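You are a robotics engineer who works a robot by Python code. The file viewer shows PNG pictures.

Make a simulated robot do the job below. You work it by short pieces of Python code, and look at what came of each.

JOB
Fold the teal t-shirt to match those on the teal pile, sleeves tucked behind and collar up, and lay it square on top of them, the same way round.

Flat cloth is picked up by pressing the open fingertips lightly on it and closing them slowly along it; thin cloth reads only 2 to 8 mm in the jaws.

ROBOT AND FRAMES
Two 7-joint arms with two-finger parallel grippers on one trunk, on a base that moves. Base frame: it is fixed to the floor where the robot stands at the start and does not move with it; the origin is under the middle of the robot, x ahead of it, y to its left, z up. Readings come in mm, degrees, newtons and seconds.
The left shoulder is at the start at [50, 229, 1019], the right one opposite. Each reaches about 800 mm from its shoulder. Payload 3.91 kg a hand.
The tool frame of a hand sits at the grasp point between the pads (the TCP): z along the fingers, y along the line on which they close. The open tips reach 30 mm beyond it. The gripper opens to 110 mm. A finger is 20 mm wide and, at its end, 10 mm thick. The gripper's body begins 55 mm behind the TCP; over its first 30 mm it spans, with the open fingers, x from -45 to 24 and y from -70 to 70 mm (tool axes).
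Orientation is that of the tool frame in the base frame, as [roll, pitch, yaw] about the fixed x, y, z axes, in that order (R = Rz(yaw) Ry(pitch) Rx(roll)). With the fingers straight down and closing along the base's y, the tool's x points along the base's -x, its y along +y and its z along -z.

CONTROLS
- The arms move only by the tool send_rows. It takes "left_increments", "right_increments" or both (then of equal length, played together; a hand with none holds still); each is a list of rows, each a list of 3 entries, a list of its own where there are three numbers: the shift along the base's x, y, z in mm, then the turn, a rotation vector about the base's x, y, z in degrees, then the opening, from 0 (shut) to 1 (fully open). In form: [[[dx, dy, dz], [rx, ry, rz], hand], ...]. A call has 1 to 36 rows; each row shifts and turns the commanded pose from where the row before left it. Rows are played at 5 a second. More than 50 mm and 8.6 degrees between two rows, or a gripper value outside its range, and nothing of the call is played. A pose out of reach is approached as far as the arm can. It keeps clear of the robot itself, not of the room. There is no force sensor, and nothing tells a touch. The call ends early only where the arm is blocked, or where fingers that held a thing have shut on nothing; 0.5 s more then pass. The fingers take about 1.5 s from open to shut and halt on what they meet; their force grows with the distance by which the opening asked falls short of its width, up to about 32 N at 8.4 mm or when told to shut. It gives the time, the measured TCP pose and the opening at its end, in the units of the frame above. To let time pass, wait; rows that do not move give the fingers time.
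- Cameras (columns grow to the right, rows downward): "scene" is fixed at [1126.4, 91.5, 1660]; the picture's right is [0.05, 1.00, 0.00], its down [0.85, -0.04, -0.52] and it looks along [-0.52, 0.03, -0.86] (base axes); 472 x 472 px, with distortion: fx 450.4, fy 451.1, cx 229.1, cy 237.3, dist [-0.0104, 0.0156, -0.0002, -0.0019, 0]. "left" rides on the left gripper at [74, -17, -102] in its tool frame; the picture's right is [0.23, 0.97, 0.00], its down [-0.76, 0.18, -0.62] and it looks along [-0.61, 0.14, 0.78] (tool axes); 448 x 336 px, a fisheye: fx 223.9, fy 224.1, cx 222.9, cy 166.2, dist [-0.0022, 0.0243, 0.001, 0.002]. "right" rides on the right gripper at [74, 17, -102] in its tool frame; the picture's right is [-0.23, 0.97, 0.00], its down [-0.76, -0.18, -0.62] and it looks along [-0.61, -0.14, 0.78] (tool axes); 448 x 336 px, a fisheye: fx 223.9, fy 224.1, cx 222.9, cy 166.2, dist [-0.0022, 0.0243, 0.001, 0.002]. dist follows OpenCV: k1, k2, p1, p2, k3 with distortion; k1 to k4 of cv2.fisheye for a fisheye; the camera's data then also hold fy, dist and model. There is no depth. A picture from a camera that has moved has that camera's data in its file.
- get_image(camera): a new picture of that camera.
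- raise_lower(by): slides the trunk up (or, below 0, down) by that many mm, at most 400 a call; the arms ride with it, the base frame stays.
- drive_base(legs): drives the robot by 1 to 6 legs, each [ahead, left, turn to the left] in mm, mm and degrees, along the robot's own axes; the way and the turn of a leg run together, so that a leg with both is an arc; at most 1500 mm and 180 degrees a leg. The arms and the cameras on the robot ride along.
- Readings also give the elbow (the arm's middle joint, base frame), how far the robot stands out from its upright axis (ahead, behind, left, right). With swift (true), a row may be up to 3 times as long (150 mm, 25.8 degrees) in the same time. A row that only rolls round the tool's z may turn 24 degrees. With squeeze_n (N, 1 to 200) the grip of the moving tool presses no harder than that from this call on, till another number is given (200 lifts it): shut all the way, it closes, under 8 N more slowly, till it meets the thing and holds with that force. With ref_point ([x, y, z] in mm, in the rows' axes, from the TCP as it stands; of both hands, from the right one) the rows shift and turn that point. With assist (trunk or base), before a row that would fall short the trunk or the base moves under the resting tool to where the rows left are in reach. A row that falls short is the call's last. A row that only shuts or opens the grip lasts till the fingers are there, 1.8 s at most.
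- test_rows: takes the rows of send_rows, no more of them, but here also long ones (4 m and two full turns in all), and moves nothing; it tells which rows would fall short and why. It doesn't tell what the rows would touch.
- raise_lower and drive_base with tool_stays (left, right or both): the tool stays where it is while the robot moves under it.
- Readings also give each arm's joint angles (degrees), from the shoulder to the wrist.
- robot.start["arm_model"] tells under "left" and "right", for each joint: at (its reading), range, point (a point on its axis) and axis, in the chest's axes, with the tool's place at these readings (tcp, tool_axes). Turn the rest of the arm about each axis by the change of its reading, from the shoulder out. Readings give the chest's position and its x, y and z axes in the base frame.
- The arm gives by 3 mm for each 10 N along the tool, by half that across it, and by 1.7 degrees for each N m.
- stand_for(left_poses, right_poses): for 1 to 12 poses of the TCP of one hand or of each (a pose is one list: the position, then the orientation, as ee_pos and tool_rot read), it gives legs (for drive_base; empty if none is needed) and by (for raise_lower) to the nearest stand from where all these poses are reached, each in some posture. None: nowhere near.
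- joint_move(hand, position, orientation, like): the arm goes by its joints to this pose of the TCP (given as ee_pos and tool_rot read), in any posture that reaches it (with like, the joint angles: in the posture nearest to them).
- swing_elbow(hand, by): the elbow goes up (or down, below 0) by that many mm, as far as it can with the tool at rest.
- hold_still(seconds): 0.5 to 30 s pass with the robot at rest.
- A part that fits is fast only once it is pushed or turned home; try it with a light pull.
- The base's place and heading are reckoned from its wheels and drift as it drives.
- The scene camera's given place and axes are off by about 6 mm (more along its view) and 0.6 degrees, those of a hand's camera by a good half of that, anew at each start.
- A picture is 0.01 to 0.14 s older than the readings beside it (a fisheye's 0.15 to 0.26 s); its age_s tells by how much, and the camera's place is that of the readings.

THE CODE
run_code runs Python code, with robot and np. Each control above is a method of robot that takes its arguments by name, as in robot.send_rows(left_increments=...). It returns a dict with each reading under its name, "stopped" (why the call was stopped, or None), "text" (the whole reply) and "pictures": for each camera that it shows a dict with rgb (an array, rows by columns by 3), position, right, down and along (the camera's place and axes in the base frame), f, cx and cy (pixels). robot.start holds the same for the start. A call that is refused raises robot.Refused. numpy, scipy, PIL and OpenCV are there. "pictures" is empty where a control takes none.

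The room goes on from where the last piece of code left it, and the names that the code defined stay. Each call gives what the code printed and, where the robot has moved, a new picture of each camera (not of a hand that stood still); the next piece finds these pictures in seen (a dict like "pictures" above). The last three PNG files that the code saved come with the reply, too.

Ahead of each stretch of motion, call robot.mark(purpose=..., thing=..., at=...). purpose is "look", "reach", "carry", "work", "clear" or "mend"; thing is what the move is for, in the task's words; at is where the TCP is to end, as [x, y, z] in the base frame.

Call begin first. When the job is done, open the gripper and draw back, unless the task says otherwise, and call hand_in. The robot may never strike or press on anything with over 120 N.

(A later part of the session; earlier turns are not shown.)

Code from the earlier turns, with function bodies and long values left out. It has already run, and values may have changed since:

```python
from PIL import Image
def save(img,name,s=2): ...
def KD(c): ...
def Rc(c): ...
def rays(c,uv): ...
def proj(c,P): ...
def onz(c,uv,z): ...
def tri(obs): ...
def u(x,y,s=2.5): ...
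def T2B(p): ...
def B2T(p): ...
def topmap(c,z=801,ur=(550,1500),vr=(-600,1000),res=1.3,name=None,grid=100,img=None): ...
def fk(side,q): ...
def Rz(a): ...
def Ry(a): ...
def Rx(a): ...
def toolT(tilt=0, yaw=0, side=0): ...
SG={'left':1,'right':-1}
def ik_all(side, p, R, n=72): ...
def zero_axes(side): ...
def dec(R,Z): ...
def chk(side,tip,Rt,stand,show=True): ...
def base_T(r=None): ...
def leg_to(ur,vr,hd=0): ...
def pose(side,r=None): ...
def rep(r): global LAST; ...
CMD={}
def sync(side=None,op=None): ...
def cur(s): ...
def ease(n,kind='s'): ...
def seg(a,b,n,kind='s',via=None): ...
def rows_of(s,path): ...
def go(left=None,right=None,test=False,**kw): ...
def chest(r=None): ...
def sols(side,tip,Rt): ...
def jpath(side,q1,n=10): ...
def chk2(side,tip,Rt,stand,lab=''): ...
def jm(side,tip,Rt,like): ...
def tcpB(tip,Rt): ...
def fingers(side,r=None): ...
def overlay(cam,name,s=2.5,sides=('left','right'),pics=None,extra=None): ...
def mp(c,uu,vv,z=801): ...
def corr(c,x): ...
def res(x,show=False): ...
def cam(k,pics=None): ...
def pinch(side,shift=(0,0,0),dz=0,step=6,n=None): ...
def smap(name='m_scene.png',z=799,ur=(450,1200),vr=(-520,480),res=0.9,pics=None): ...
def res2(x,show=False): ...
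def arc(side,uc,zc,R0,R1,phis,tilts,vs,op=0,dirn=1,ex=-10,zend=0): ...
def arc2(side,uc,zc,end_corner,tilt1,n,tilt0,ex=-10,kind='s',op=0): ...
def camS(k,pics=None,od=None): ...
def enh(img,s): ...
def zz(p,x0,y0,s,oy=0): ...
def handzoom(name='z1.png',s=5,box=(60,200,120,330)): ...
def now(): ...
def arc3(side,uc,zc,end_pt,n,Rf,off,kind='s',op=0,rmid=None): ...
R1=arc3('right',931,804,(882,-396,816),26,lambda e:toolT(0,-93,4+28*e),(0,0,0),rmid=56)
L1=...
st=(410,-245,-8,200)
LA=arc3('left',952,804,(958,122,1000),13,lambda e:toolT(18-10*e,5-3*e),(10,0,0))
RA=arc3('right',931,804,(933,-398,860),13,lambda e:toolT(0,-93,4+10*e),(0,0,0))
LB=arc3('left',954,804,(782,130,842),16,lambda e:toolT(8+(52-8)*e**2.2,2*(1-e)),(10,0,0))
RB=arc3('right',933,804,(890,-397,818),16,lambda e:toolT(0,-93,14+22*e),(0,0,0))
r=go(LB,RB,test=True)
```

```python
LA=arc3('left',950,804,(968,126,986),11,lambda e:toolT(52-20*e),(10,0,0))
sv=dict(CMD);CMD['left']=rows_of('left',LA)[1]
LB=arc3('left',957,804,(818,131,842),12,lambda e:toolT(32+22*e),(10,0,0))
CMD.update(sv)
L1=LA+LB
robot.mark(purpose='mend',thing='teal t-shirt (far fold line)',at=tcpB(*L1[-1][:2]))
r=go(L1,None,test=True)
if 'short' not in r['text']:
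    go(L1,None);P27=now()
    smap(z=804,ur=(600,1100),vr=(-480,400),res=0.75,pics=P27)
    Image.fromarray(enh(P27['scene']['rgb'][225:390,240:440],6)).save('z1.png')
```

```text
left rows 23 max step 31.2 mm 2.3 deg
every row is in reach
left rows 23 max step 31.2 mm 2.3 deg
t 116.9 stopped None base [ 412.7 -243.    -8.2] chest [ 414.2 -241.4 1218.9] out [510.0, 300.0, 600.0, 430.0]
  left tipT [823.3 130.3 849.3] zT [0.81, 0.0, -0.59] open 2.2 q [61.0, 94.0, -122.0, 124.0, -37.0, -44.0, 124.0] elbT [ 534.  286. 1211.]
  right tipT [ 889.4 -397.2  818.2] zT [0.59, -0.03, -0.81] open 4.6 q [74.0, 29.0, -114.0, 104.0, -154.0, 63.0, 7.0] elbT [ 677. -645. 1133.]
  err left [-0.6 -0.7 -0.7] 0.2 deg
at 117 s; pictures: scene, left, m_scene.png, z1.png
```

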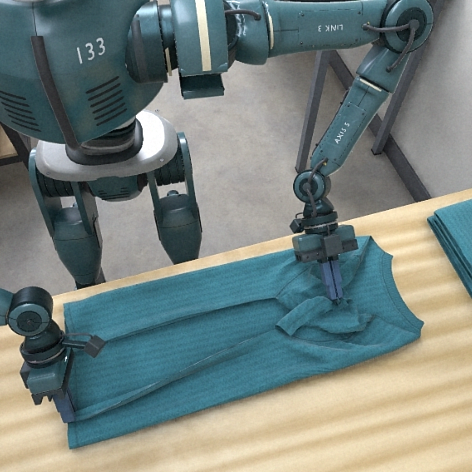

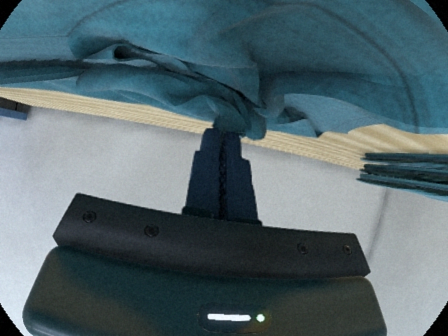

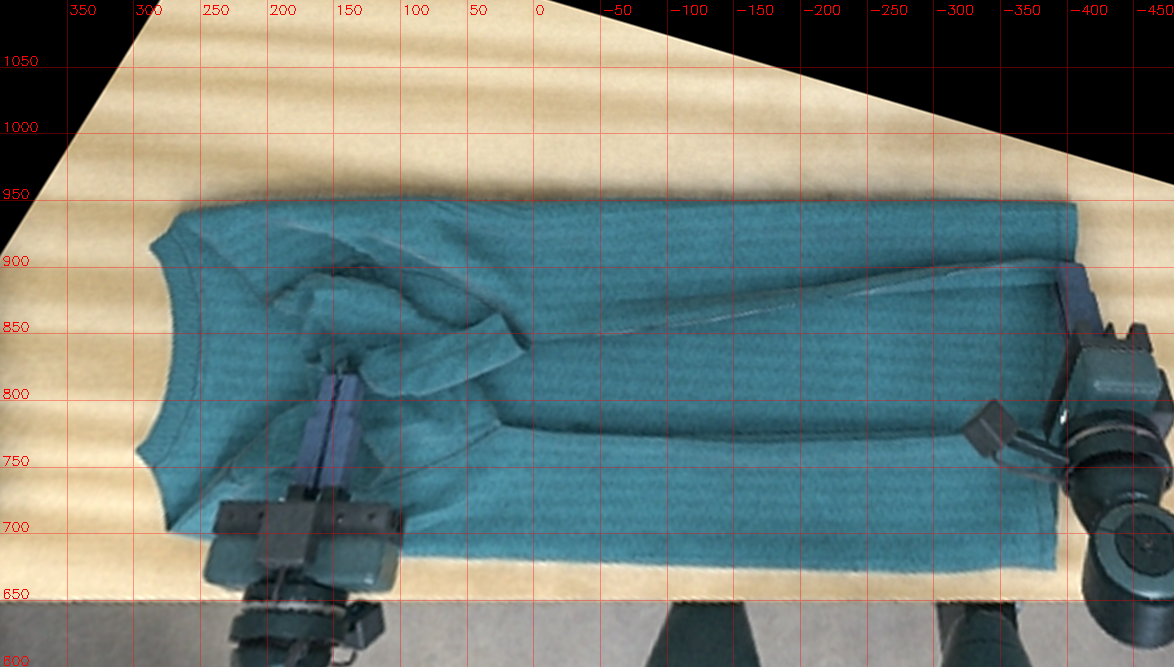

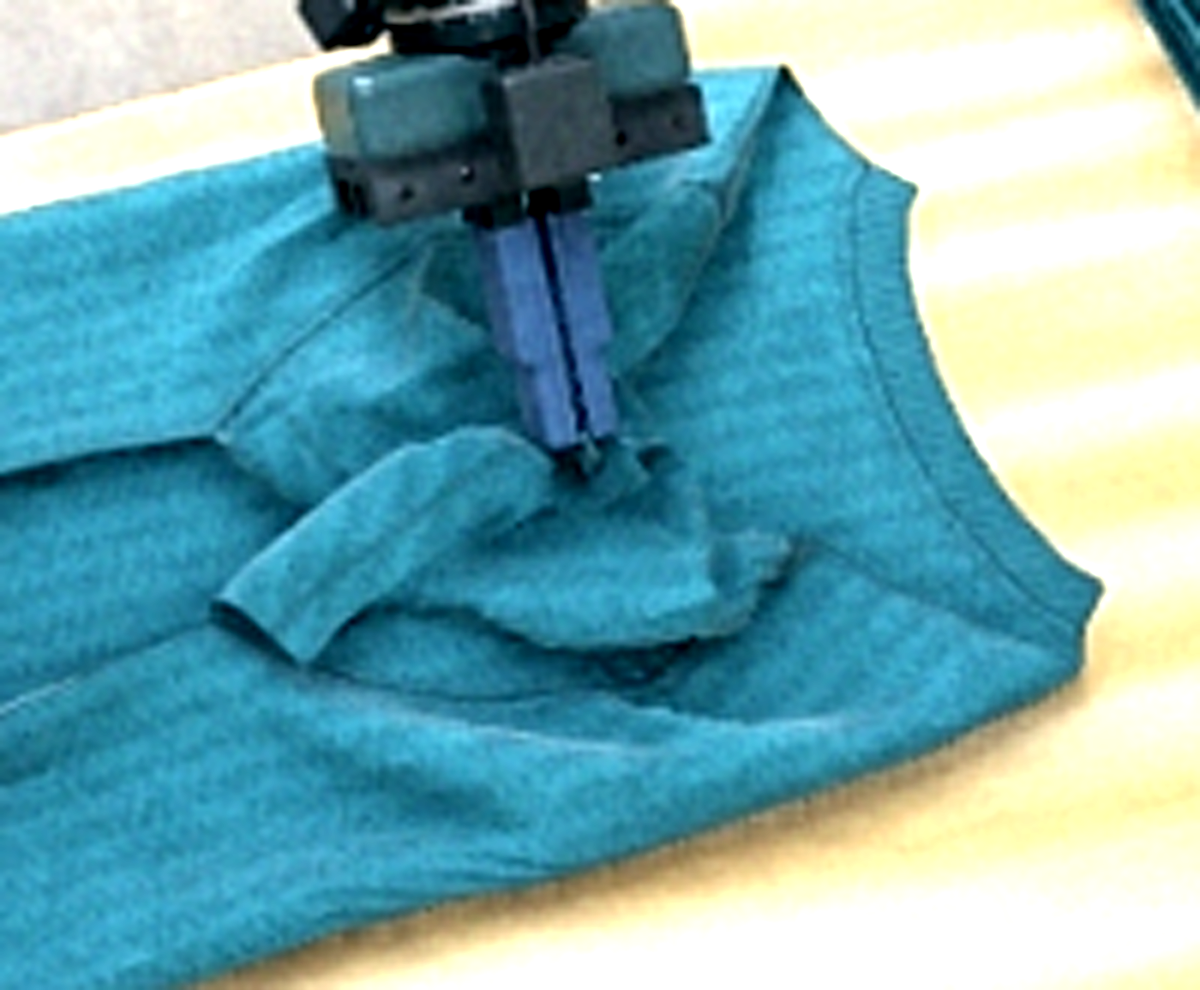

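```python
def cpose(c,Rt,off=(10,0,0),op=0): return (np.array(c,float)-Rt@np.array(off,float),Rt,op)
a=cur('left');b=cpose((1045,124,974),toolT(14))
L1=seg(a,b,14,via=(900,128,1020))
c=cpose((958,130,990),toolT(10));d=cpose((819,134,842),toolT(50))
L1+=seg(b,c,6,'in')+seg(c,d,13,'out')
ra=cur('right');rb=((940,-397,852),toolT(0,-93,14),0);rc=((932,-397,855),toolT(0,-93,16),0);rd=((890,-397,817),toolT(0,-93,38),0)
R1=seg(ra,rb,14,via=(905,-397,856))+seg(rb,rc,6,'in')+seg(rc,rd,13,'out')
print([int(np.hypot(p[0][0]-950,p[0][2]-804)) for p in L1])
r=go(L1,R1,test=True)
if 'short' not in r['text']:
    go(L1,R1);P28=now()
    smap(z=804,ur=(600,1100),vr=(-480,400),res=0.75,pics=P28)
    Image.fromarray(enh(P28['scene']['rgb'][225:390,240:440],6)).save('z1.png')
```

```text
[133, 134, 137, 143, 149, 157, 165, 172, 178, 184, 189, 194, 198, 201, 200, 197, 193, 190, 188, 188, 170, 154, 141, 130, 124, 120, 120, 122, 124, 127, 130, 132, 132]
left rows 33 max step 26.6 mm 4.8 deg
right rows 33 max step 8.1 mm 2.7 deg
every row is in reach
left rows 33 max step 26.6 mm 4.8 deg
right rows 33 max step 8.1 mm 2.7 deg
t 123.8 stopped None base [ 412.7 -243.    -8.2] chest [ 414.3 -241.4 1219.1] out [510.0, 300.0, 600.0, 430.0]
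  left tipT [825.7 134.  850.3] zT [0.77, -0.0, -0.64] open 2.2 q [52.0, 95.0, -110.0, 124.0, -29.0, -39.0, 118.0] elbT [ 531.  287. 1218.]
  right tipT [ 889.9 -396.7  817.4] zT [0.61, -0.03, -0.79] open 4.4 q [73.0, 29.0, -114.0, 105.0, -157.0, 63.0, 9.0] elbT [ 676. -645. 1130.]
  err left [0.3 0.1 0.7] 0.3 deg
  err right [-0.1  0.2  0.5] 0.2 deg
at 124 s; pictures: scene, left, m_scene.png, z1.png
```

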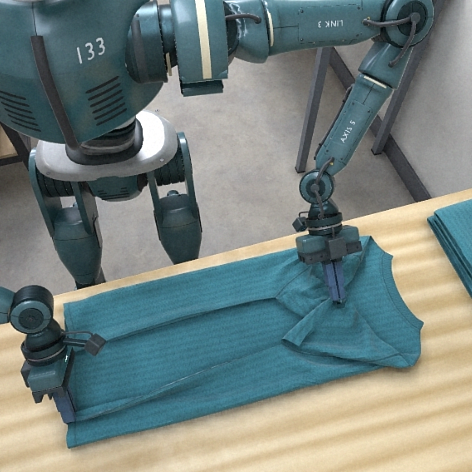

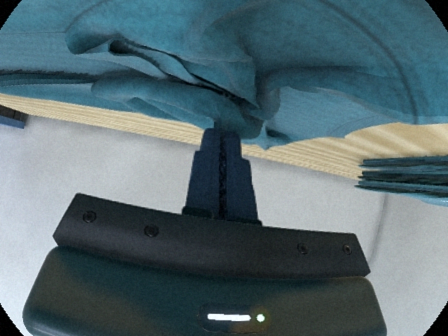

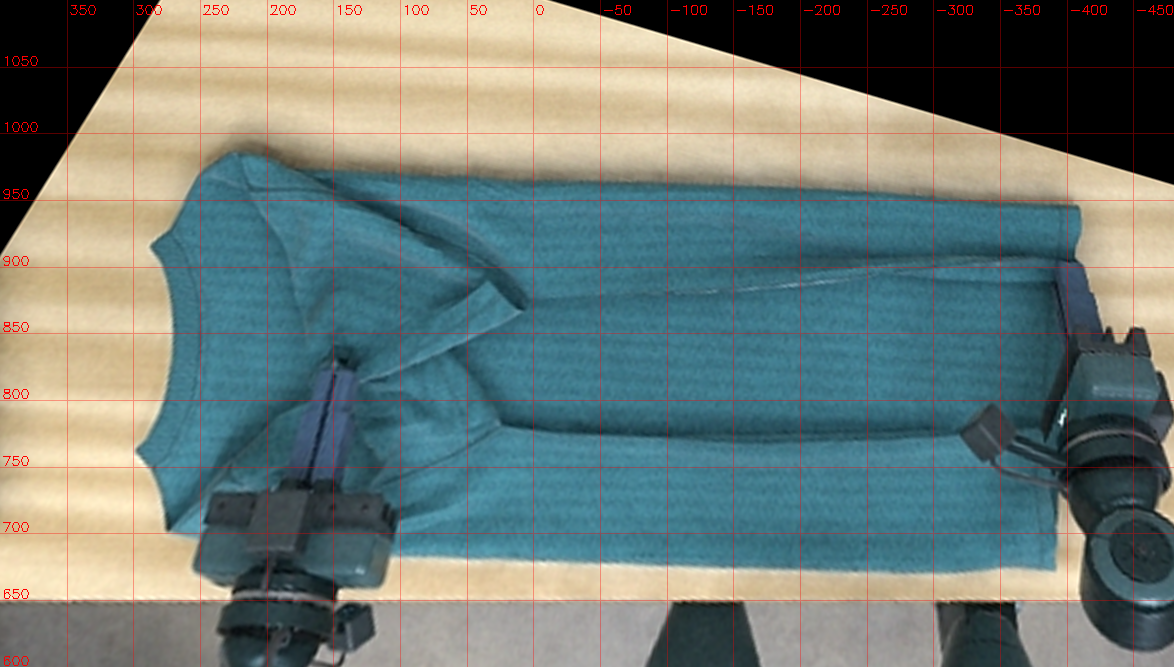

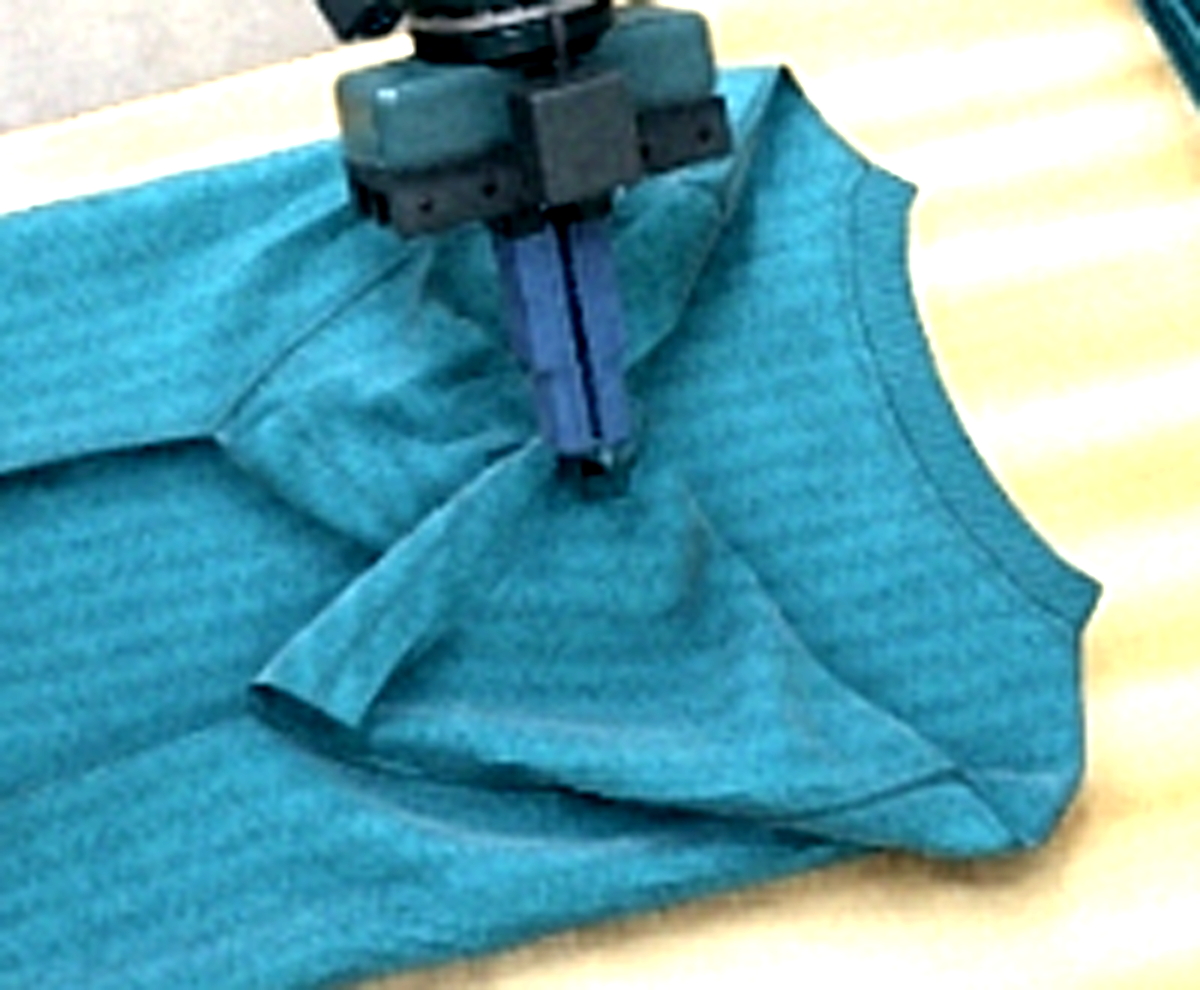

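```python
L1=seg(cur('left'),cpose((784,131,836),toolT(52)),6)
go(L1,None);P29=now()
smap(z=804,ur=(600,1100),vr=(-480,400),res=0.75,pics=P29)
Image.fromarray(enh(P29['scene']['rgb'][225:390,240:440],6)).save('z1.png')
```

```text
left rows 6 max step 7.6 mm 0.4 deg
t 125.4 stopped None base [ 412.7 -243.    -8.2] chest [ 414.2 -241.5 1219.1] out [510.0, 300.0, 600.0, 430.0]
  left tipT [789.5 130.6 843.6] zT [0.79, -0.0, -0.62] open 2.2 q [49.0, 95.0, -115.0, 127.0, -41.0, -46.0, 127.0] elbT [ 527.  287. 1220.]
  right tipT [ 889.9 -396.8  817.4] zT [0.61, -0.03, -0.79] open 4.4 q [73.0, 29.0, -114.0, 105.0, -157.0, 63.0, 9.0] elbT [ 676. -645. 1130.]
  err left [-0.6 -0.3 -0.2] 0.2 deg
at 126 s; pictures: scene, left, m_scene.png, z1.png
```

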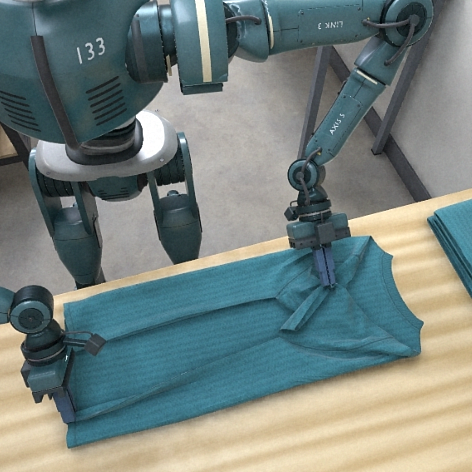

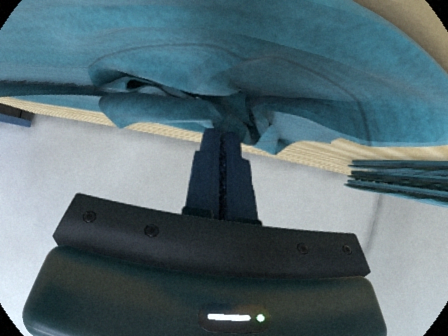

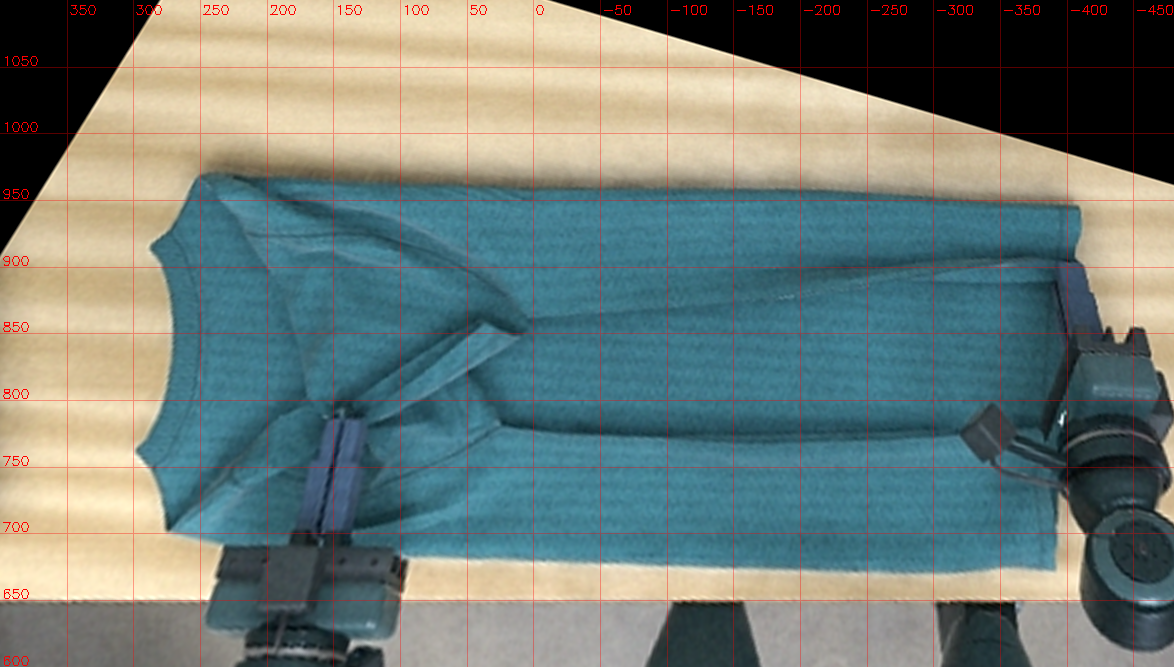

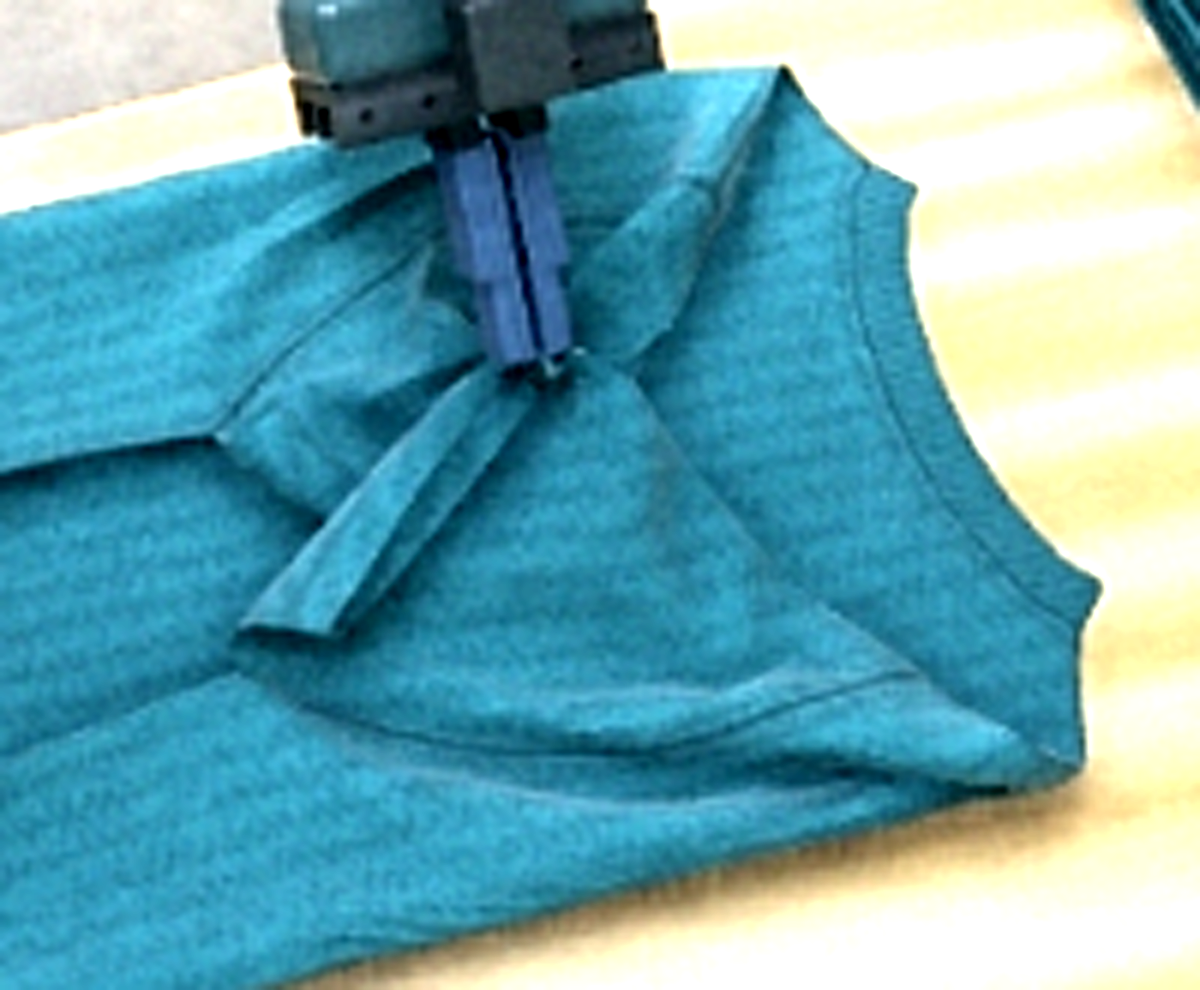

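```python
tl,Rl,_=cur('left');tr_,Rr,_=cur('right')
L1=[(tl+[-2,0,0],Rl,14),(tl+[-6,0,0],Rl,28),(tl+[-14,0,2],Rl,36)]
R1=[(tr_+[-1,0,2],Rr,14),(tr_+[-4,0,5],Rr,26),(tr_+[-14,0,8],Rr,34)]
L1+=seg(L1[-1],((850,-60,930),toolT(10,0),40),12,via=(745,110,915))
R1+=seg(R1[-1],((740,-400,930),toolT(0,-45,5),40),12,via=(820,-398,860))
robot.mark(purpose='clear',thing='teal t-shirt (let go of far side)',at=tcpB(*L1[-1][:2]))
r=go(L1,R1,test=True)
if 'short' not in r['text']:
    go(L1,R1);P30=now()
    smap(z=804,ur=(600,1100),vr=(-480,400),res=0.75,pics=P30)
    Image.fromarray(enh(P30['scene']['rgb'][225:390,240:440],6)).save('z1.png')
    Image.fromarray(enh(P30['scene']['rgb'][330:460,50:250],6)).save('z2.png')
```

```text
left rows 15 max step 29.9 mm 4.5 deg
right rows 15 max step 17.8 mm 6.1 deg
every row is in reach
left rows 15 max step 29.9 mm 4.5 deg
right rows 15 max step 17.8 mm 6.1 deg
t 129.5 stopped None base [ 412.7 -243.    -8.1] chest [ 414.1 -241.3 1218.5] out [440.0, 300.0, 550.0, 470.0]
  left tipT [849.6 -60.5 930. ] zT [0.17, -0.0, -0.99] open 38.5 q [68.0, 61.0, -79.0, 123.0, 67.0, -85.0, 70.0] elbT [ 689.  214. 1158.]
  right tipT [ 739.2 -399.9  929.9] zT [0.06, 0.07, -1.0] open 40.0 q [103.0, 37.0, -119.0, 127.0, -97.0, 62.0, -54.0] elbT [ 658. -682. 1268.]
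  err left [-0.2 -0.5  0.1] 0.3 deg
  err right [-0.8 -0.1 -0.1] 0.4 deg
at 129 s; pictures: scene, right, left, m_scene.png, z1.png, z2.png
```

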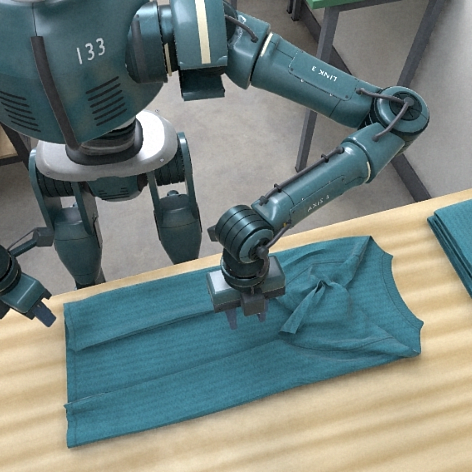

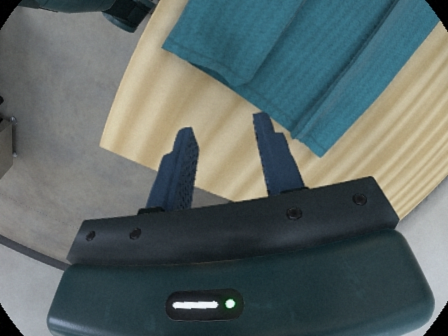

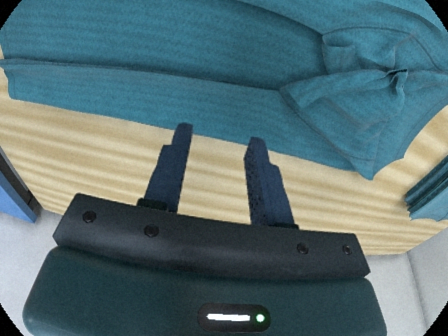

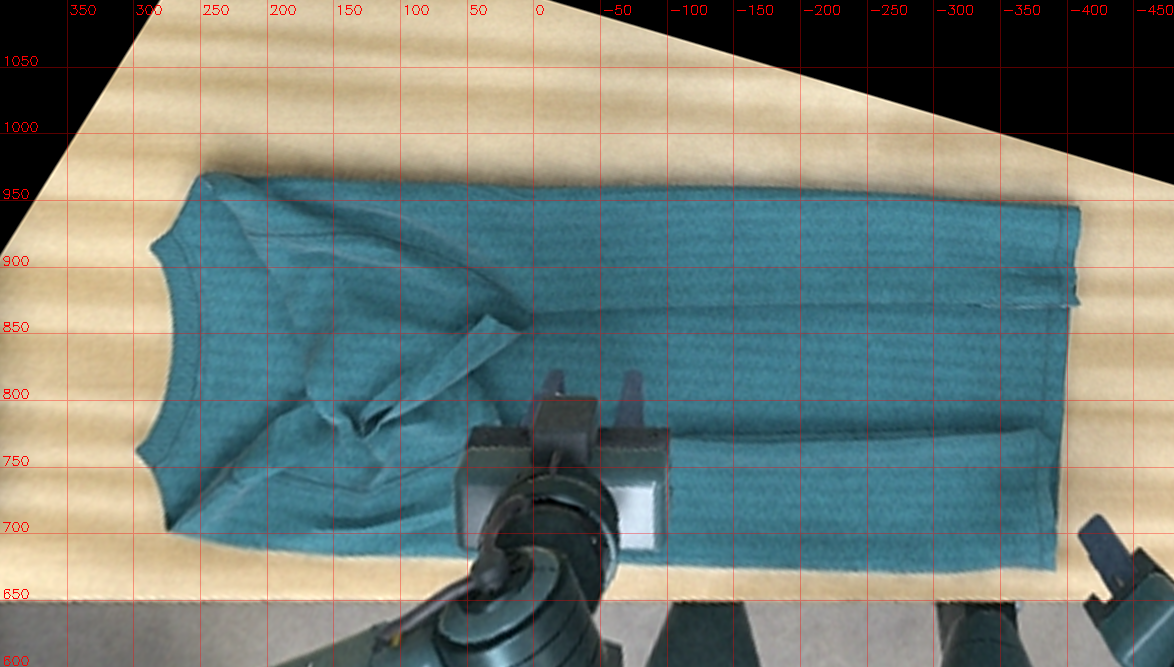

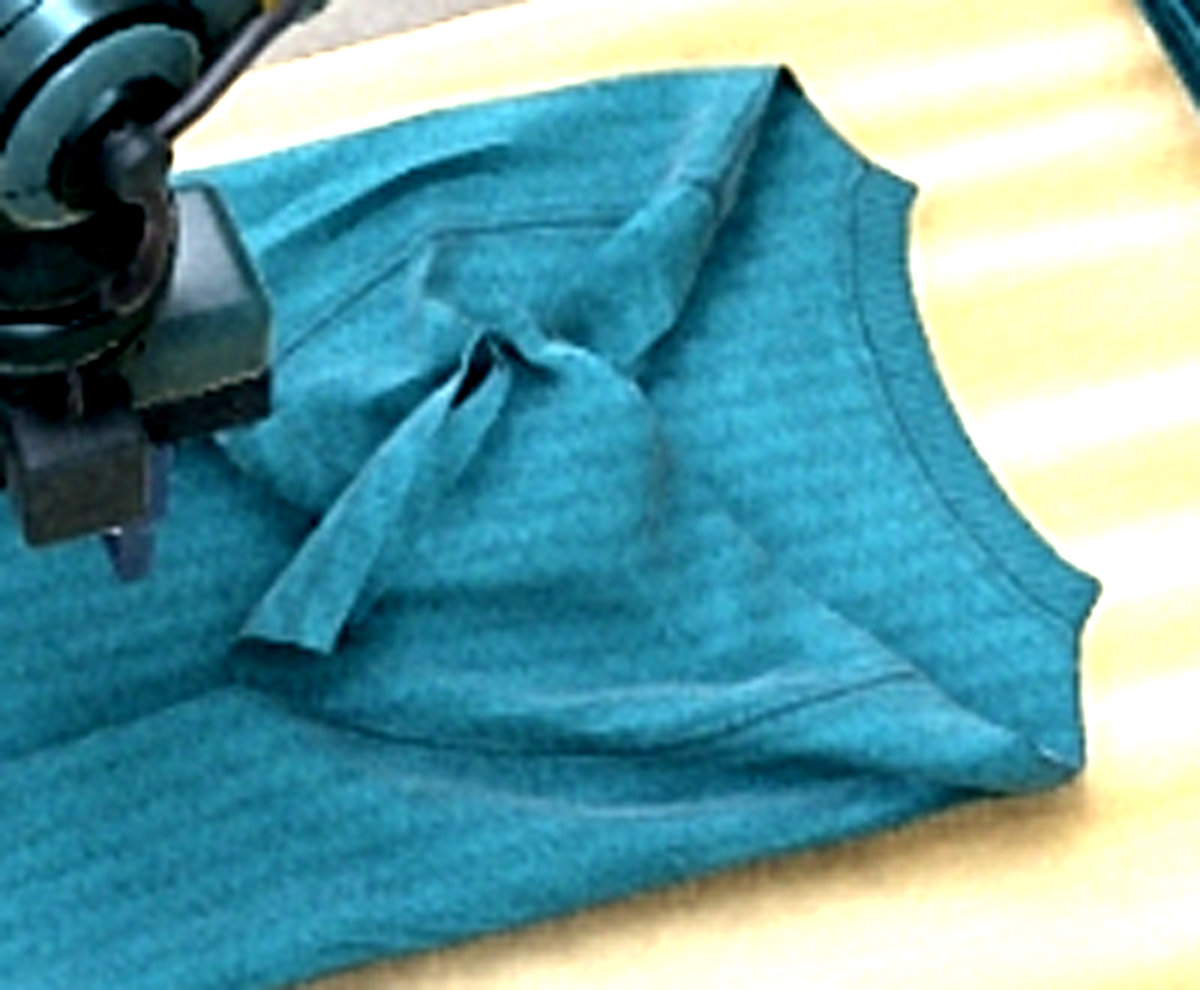

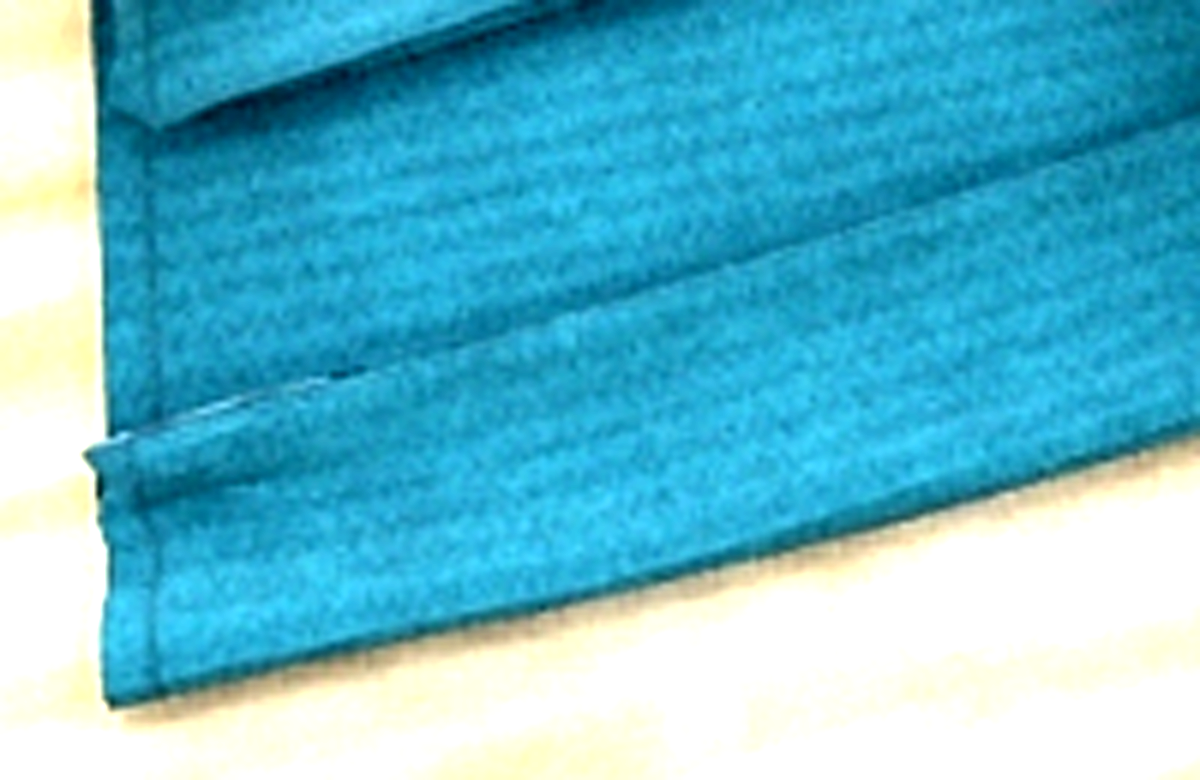

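```python
Image.fromarray(enh(P30['left']['rgb'][20:190,260:448],6)).save('z1.png')
print('hem');st=(414,-241,-8,200)
chk2('left',(903,-362,805),toolT(0,-3.5),st,'pick');chk2('left',(903,-362,805),toolT(12,-3.5),st,'pick');chk2('right',(696,-350,805),toolT(0,-3.5),st,'pick')
for dv,h,sd in [(110,130,-5),(140,150,0)]:
    chk2('left',(908,-362+dv,805+h),toolT(8,-3.5,sd),st,'up');chk2('right',(701,-350+dv,805+h),toolT(0,-3.5,sd),st,'up')
for st in [(430,200,-8,200),(430,240,-8,200),(440,160,0,200)]:
    print(st)
    chk2('left',(926,212,830),toolT(8,-3.5,-30),st,'end');chk2('right',(719,224,830),toolT(0,-3.5,-30),st,'end')
for st in [(440,60,-8,200),(440,20,0,200),(440,60,-8,264)]:
    print(st)
    chk2('left',(918,-45,810),toolT(8,-3.5,12),st,'B');chk2('right',(705,-32,810),toolT(0,-3.5,12),st,'B')
    chk2('left',(925,100,1225),toolT(20,-3.5,20),st,'Bup');chk2('right',(712,113,1225),toolT(20,-3.5,20),st,'Bup')
for st in [(390,380,15,264)]:
  for yaw in (90,-90):
    sg=-1 if yaw>0 else 1
    print(st,yaw)
    for uu,z,tl in [(1055,1215,45),(880,1040,45),(715,875,45),(715,875,30)]:
        chk2('left',(uu,655,z),toolT(0,90,-tl),st);chk2('right',(uu,442,z),toolT(0,yaw,sg*tl),st)
```

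```text
hem
pick left [ 903 -362  805] d=566 | m=19 [66, -4, -89, 52, 69, -78, 63] | m=19 [66, -4, -89, 52, -111, 78, -117]
pick left [ 903 -362  805] d=534 | m=23 [64, 0, -91, 66, 55, -76, 75] | m=23 [64, 0, -91, 66, -125, 76, -105]
pick right [ 696 -350  805] d=351 | m=27 [80, 23, -120, 117, 64, -65, 98] | m=27 [80, 23, -120, 117, -116, 65, -82]
up left [ 908 -252  935] d=442 | m=43 [92, 25, -104, 95, 83, -70, 77] | m=43 [92, 25, -104, 95, -97, 70, -103]
up right [ 701 -240  935] d=377 | m=26 [87, 3, -100, 111, 85, -87, 104] | m=26 [87, 3, -100, 111, -95, 87, -76]
up left [ 908 -222  955] d=433 | m=40 [95, 27, -104, 97, 85, -75, 76] | m=40 [95, 27, -104, 97, -95, 75, -104]
up right [ 701 -210  955] d=380 | m=25 [85, 2, -95, 111, 84, -87, 105] | m=25 [85, 2, -95, 111, -96, 87, -75]
(430, 200, -8, 200)
end left [926 212 830] d=450 | m=51 [41, 35, -58, 93, 65, -63, 50] | m=50 [67, 40, -95, 93, -99, 42, -122]
end right [719 224 830] d=502 | m=6 [64, -17, -105, 77, 70, -108, 96] | m=6 [64, -17, -105, 77, -110, 108, -84]
(430, 240, -8, 200)
end left [926 212 830] d=460 | m=54 [50, 32, -70, 90, 67, -57, 57] | m=53 [66, 34, -94, 90, -103, 43, -118]
end right [719 224 830] d=473 | m=11 [70, -12, -110, 86, 76, -103, 99] | m=11 [70, -12, -110, 86, -104, 103, -81]
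(440, 160, 0, 200)
end left [926 212 830] d=463 | m=55 [50, 33, -70, 89, 74, -58, 45] | m=40 [71, 35, -100, 89, -91, 41, -132]
end right [719 224 830] d=507 | m=6 [64, -17, -105, 75, 74, -107, 102] | m=6 [64, -17, -105, 75, -106, 107, -78]
(440, 60, -8, 200)
B left [918 -45 810] d=553 | m=17 [64, -6, -89, 58, 54, -89, 71] | m=17 [64, -6, -89, 58, -126, 89, -109]
B right [705 -32 810] d=327 | m=21 [81, 28, -124, 123, 58, -52, 101] | m=21 [81, 28, -124, 123, -122, 52, -79]
Bup left [ 925  100 1225] d=453 | m=25 [144, 12, -122, 92, 116, -88, 62] | m=25 [144, 12, -122, 92, -64, 88, -118]
Bup right [ 712  113 1225] d=345 | m=25 [142, 13, -88, 119, 117, -63, 108] | m=25 [142, 13, -88, 119, -63, 63, -72]
(440, 20, 0, 200)
B left [918 -45 810] d=555 | m=14 [62, -9, -88, 57, 51, -88, 65] | m=14 [62, -9, -88, 57, -129, 88, -115]
B right [705 -32 810] d=316 | m=19 [84, 25, -128, 125, 53, -51, 117] | m=19 [84, 25, -128, 125, -127, 51, -63]
Bup left [ 925  100 1225] d=461 | m=27 [142, 10, -120, 90, 115, -86, 57] | m=27 [142, 10, -120, 90, -65, 86, -123]
Bup right [ 712  113 1225] d=355 | m=27 [141, 11, -87, 117, 114, -68, 117] | m=27 [141, 11, -87, 117, -66, 68, -63]
(440, 60, -8, 264)
B left [918 -45 810] d=579 | m=12 [57, -11, -89, 45, 49, -80, 66] | m=12 [57, -11, -89, 45, -131, 80, -114]
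B right [705 -32 810] d=368 | m=31 [63, 31, -115, 113, 50, -56, 92] | m=31 [63, 31, -115, 113, -130, 56, -88]
Bup left [ 925  100 1225] d=429 | m=27 [136, 14, -120, 98, 108, -85, 71] | m=27 [136, 14, -120, 98, -72, 85, -109]
Bup right [ 712  113 1225] d=313 | m=18 [148, 9, -101, 126, 113, -47, 114] | m=18 [148, 9, -101, 126, -67, 47, -66]
(390, 380, 15, 264) 90
 left [1055  655 1215] d=529 | m=46 [99, 23, -88, 68, 71, -59, 125] | m=46 [99, 23, -88, 68, -109, 59, -55]
 right [1055  442 1215] d=492 | m=40 [110, 20, -104, 80, 66, -75, -10] | m=18 [84, 17, -64, 80, -144, 96, 154]
 left [ 880  655 1040] d=359 | m=28 [25, 19, -24, 116, 18, -86, 108] | m=21 [92, 47, -110, 116, -143, 53, -13]
 right [ 880  442 1040] d=364 | m=28 [99, 17, -115, 115, 47, -87, 32] | m=27 [102, 15, -119, 115, -131, 84, -145]
 left [715 655 875] d=313 | m=18 [-25, 0, -1, 126, 11, -57, 73] | none
 right [715 442 875] d=375 | m=27 [-8, 4, -58, 112, -47, -88, -23] | m=21 [-15, -1, -52, 112, 128, 81, 151]
 left [715 655 875] d=316 | m=19 [-15, -1, -3, 125, 4, -81, 78] | m=4 [39, 57, -82, 125, -160, 63, -25]
 right [715 442 875] d=363 | m=23 [72, 7, -121, 115, 37, -92, 47] | m=23 [76, 5, -124, 115, -140, 89, -130]
(390, 380, 15, 264) -90
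 left [1055  655 1215] d=529 | m=46 [99, 23, -88, 68, 71, -59, 125] | m=46 [99, 23, -88, 68, -109, 59, -55]
 right [1055  442 1215] d=492 | m=18 [84, 17, -64, 80, 36, -96, 154] | m=40 [110, 20, -104, 80, -114, 75, -10]
 left [ 880  655 1040] d=359 | m=28 [25, 19, -24, 116, 18, -86, 108] | m=21 [92, 47, -110, 116, -143, 53, -13]
 right [ 880  442 1040] d=364 | m=27 [102, 15, -119, 115, 49, -84, -145] | m=28 [99, 17, -115, 115, -133, 87, 32]
 left [715 655 875] d=313 | m=18 [-25, 0, -1, 126, 11, -57, 73] | none
 right [715 442 875] d=375 | m=21 [-15, -1, -52, 112, -52, -81, 151] | m=27 [-8, 4, -58, 112, 133, 88, -23]
 left [715 655 875] d=316 | m=19 [-15, -1, -3, 125, 4, -81, 78] | m=4 [39, 57, -82, 125, -160, 63, -25]
 right [715 442 875] d=363 | m=23 [72, 7, -121, 115, 37, -92, -133] | m=23 [76, 5, -124, 115, -140, 89, 50]
at 129 s; pictures: z1.png
```

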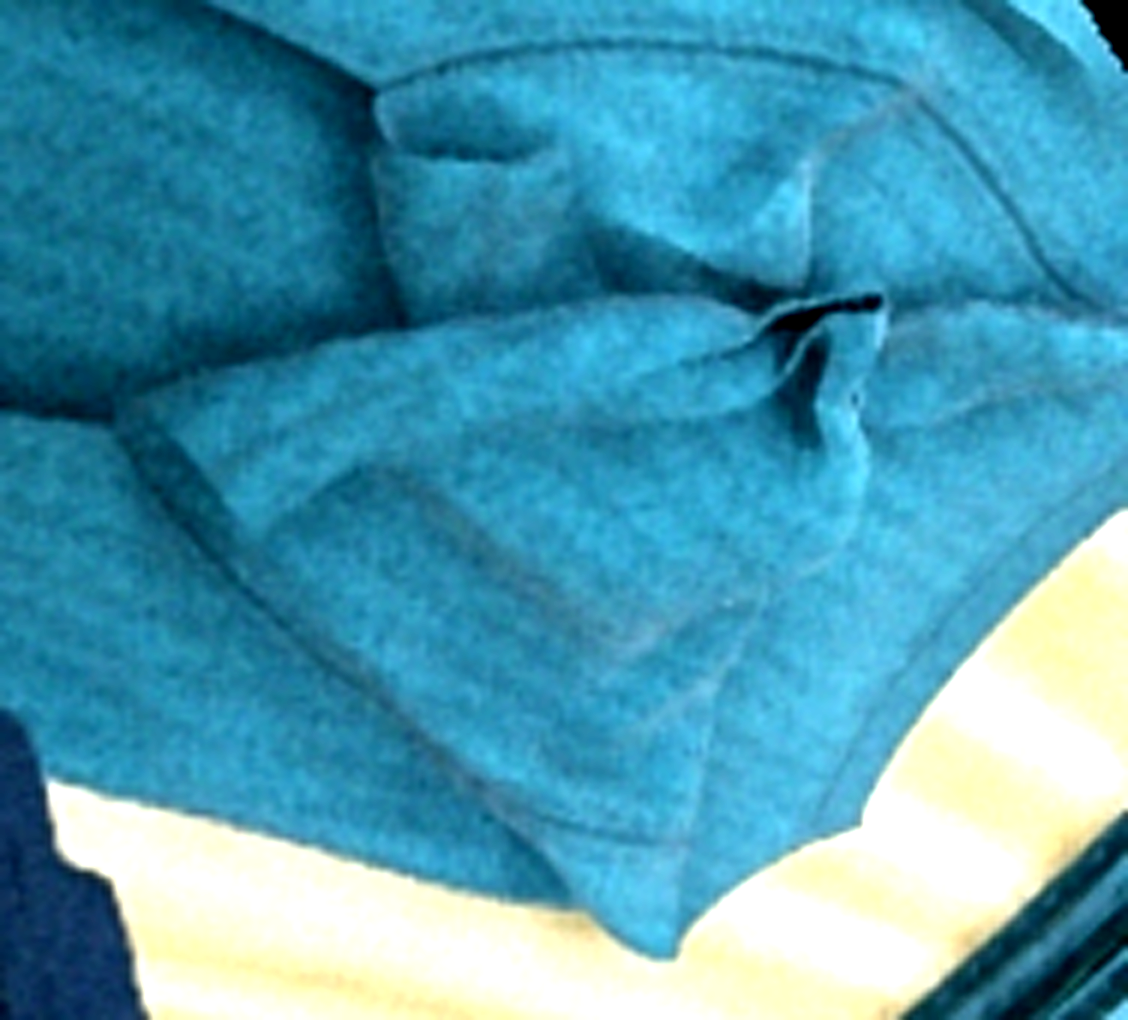

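```python
cl=camS('left',P30);cs=camS('scene',P30)
for nm,a,b in [('tip',(880,300),(492,332)),('bump',(620,650),(665,480)),('cuff low',(262,540),(330,650)),('armpit far',(115,420),(235,680)),('near armpit',(378,95),(218,437)),('near ridge',(912,85),(437,235)),('far corner',(675,958),(1085,765)),('neck',(860,825),(1100,590))]:
    X,e=tri([(cl,zz(a,260,20,6)),(cs,zz(b,240,225,6))]);print(nm,B2T(X),np.round(e,1))
HL=((903,-381,846),toolT(8,-3.5),44);HR=((696,-368,846),toolT(0,-3.5),44)
L1=seg(cur('left'),HL,12,via=(895,-330,930));R1=seg(cur('right'),HR,12,via=(700,-380,910))
robot.mark(purpose='reach',thing='teal t-shirt (hem)',at=tcpB((903,-381,802),HL[1]))
r=go(L1,R1,test=True)
if 'short' not in r['text']:
    go(L1,R1);P31=now()
    Image.fromarray(np.hstack([topmap(cam('left',P31),z=804,ur=(810,1010),vr=(-480,-280),res=0.35,grid=20),topmap(cam('right',P31),z=806,ur=(610,810),vr=(-480,-280),res=0.35,grid=20)])).save('z1.png')
```

```text
tip [779.3 123.9 835.9] [6.9 6.9]
bump [861.1 137.7 840.6] [14. 14.]
cuff low [871.1  32.4 833.4] [3.7 3.7]
armpit far [865.8   4.4 810.9] [2.8 2.8]
near armpit [786.9  24.7 817.1] [1.8 1.8]
near ridge [738.  121.1 821.7] [1.8 1.8]
far corner [969.9 246.3 816.6] [0.2 0.2]
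neck [913.7 290.7 799.6] [2.6 2.6]
left rows 12 max step 41.2 mm 0.4 deg
right rows 12 max step 10.9 mm 4.4 deg
every row is in reach
left rows 12 max step 41.2 mm 0.4 deg
right rows 12 max step 10.9 mm 4.4 deg
t 132.4 stopped None base [ 412.7 -243.    -8.2] chest [ 414.2 -241.6 1219.6] out [540.0, 300.0, 300.0, 400.0]
  left tipT [ 902.3 -381.   845.8] zT [0.14, -0.01, -0.99] open 44.7 q [67.0, -3.0, -85.0, 63.0, 59.0, -82.0, 71.0] elbT [ 772.  -98. 1099.]
  right tipT [ 695.2 -367.7  846.5] zT [0.0, -0.0, -1.0] open 42.9 q [94.0, 23.0, -127.0, 124.0, -108.0, 59.0, -80.0] elbT [ 705. -621. 1227.]
  err left [-0.7  0.  -0.2] 0.2 deg
  err right [-0.9  0.4  0.5] 0.2 deg
at 132 s; pictures: scene, right, left, z1.png
```

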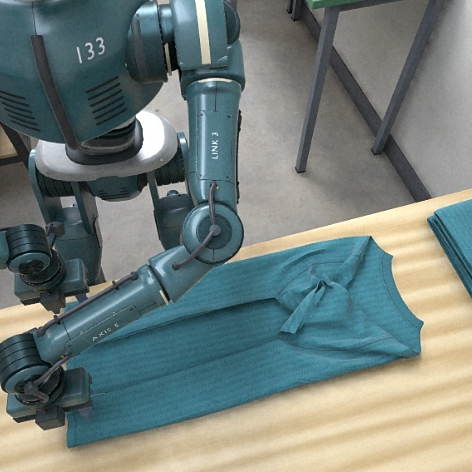

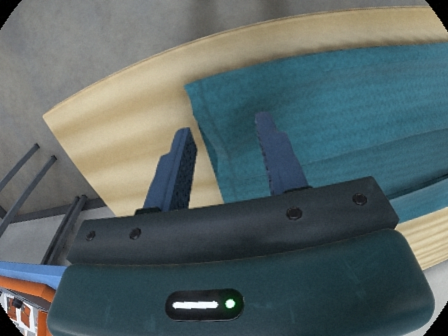

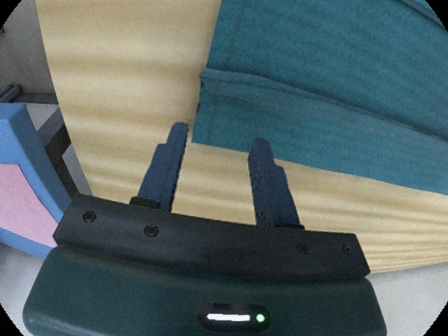

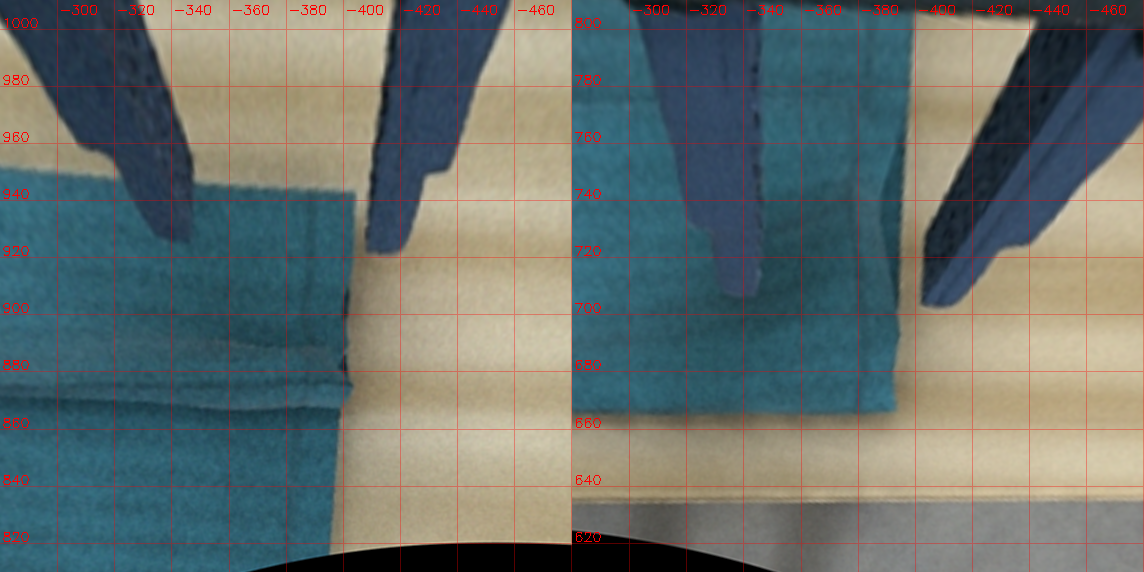

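```python
L1=seg(cur('left'),((913,-375,799.5),toolT(8,-3.5),44),5,'out');R1=seg(cur('right'),((694,-366,800),toolT(0,-3.5),44),5,'out')
r=go(L1,R1);handzoom()
```

```text
left rows 5 max step 14.8 mm 0.0 deg
right rows 5 max step 14.2 mm 0.0 deg
t 134.1 stopped None base [ 412.7 -243.    -8.2] chest [ 413.7 -241.6 1219.9] out [540.0, 300.0, 300.0, 400.0]
  left tipT [ 912.7 -375.7  801.3] zT [0.14, -0.01, -0.99] open 43.3 q [64.0, -4.0, -88.0, 55.0, 58.0, -76.0, 68.0] elbT [ 763. -105. 1085.]
  right tipT [ 693.7 -365.5  802.9] zT [0.0, -0.0, -1.0] open 42.9 q [86.0, 22.0, -127.0, 119.0, -115.0, 59.0, -80.0] elbT [ 705. -618. 1185.]
  err left [-0.4 -0.6  1.8] 0.3 deg
  err right [-0.4  0.5  2.9] 0.2 deg
at 134 s; pictures: scene, right, left, z1.png
```

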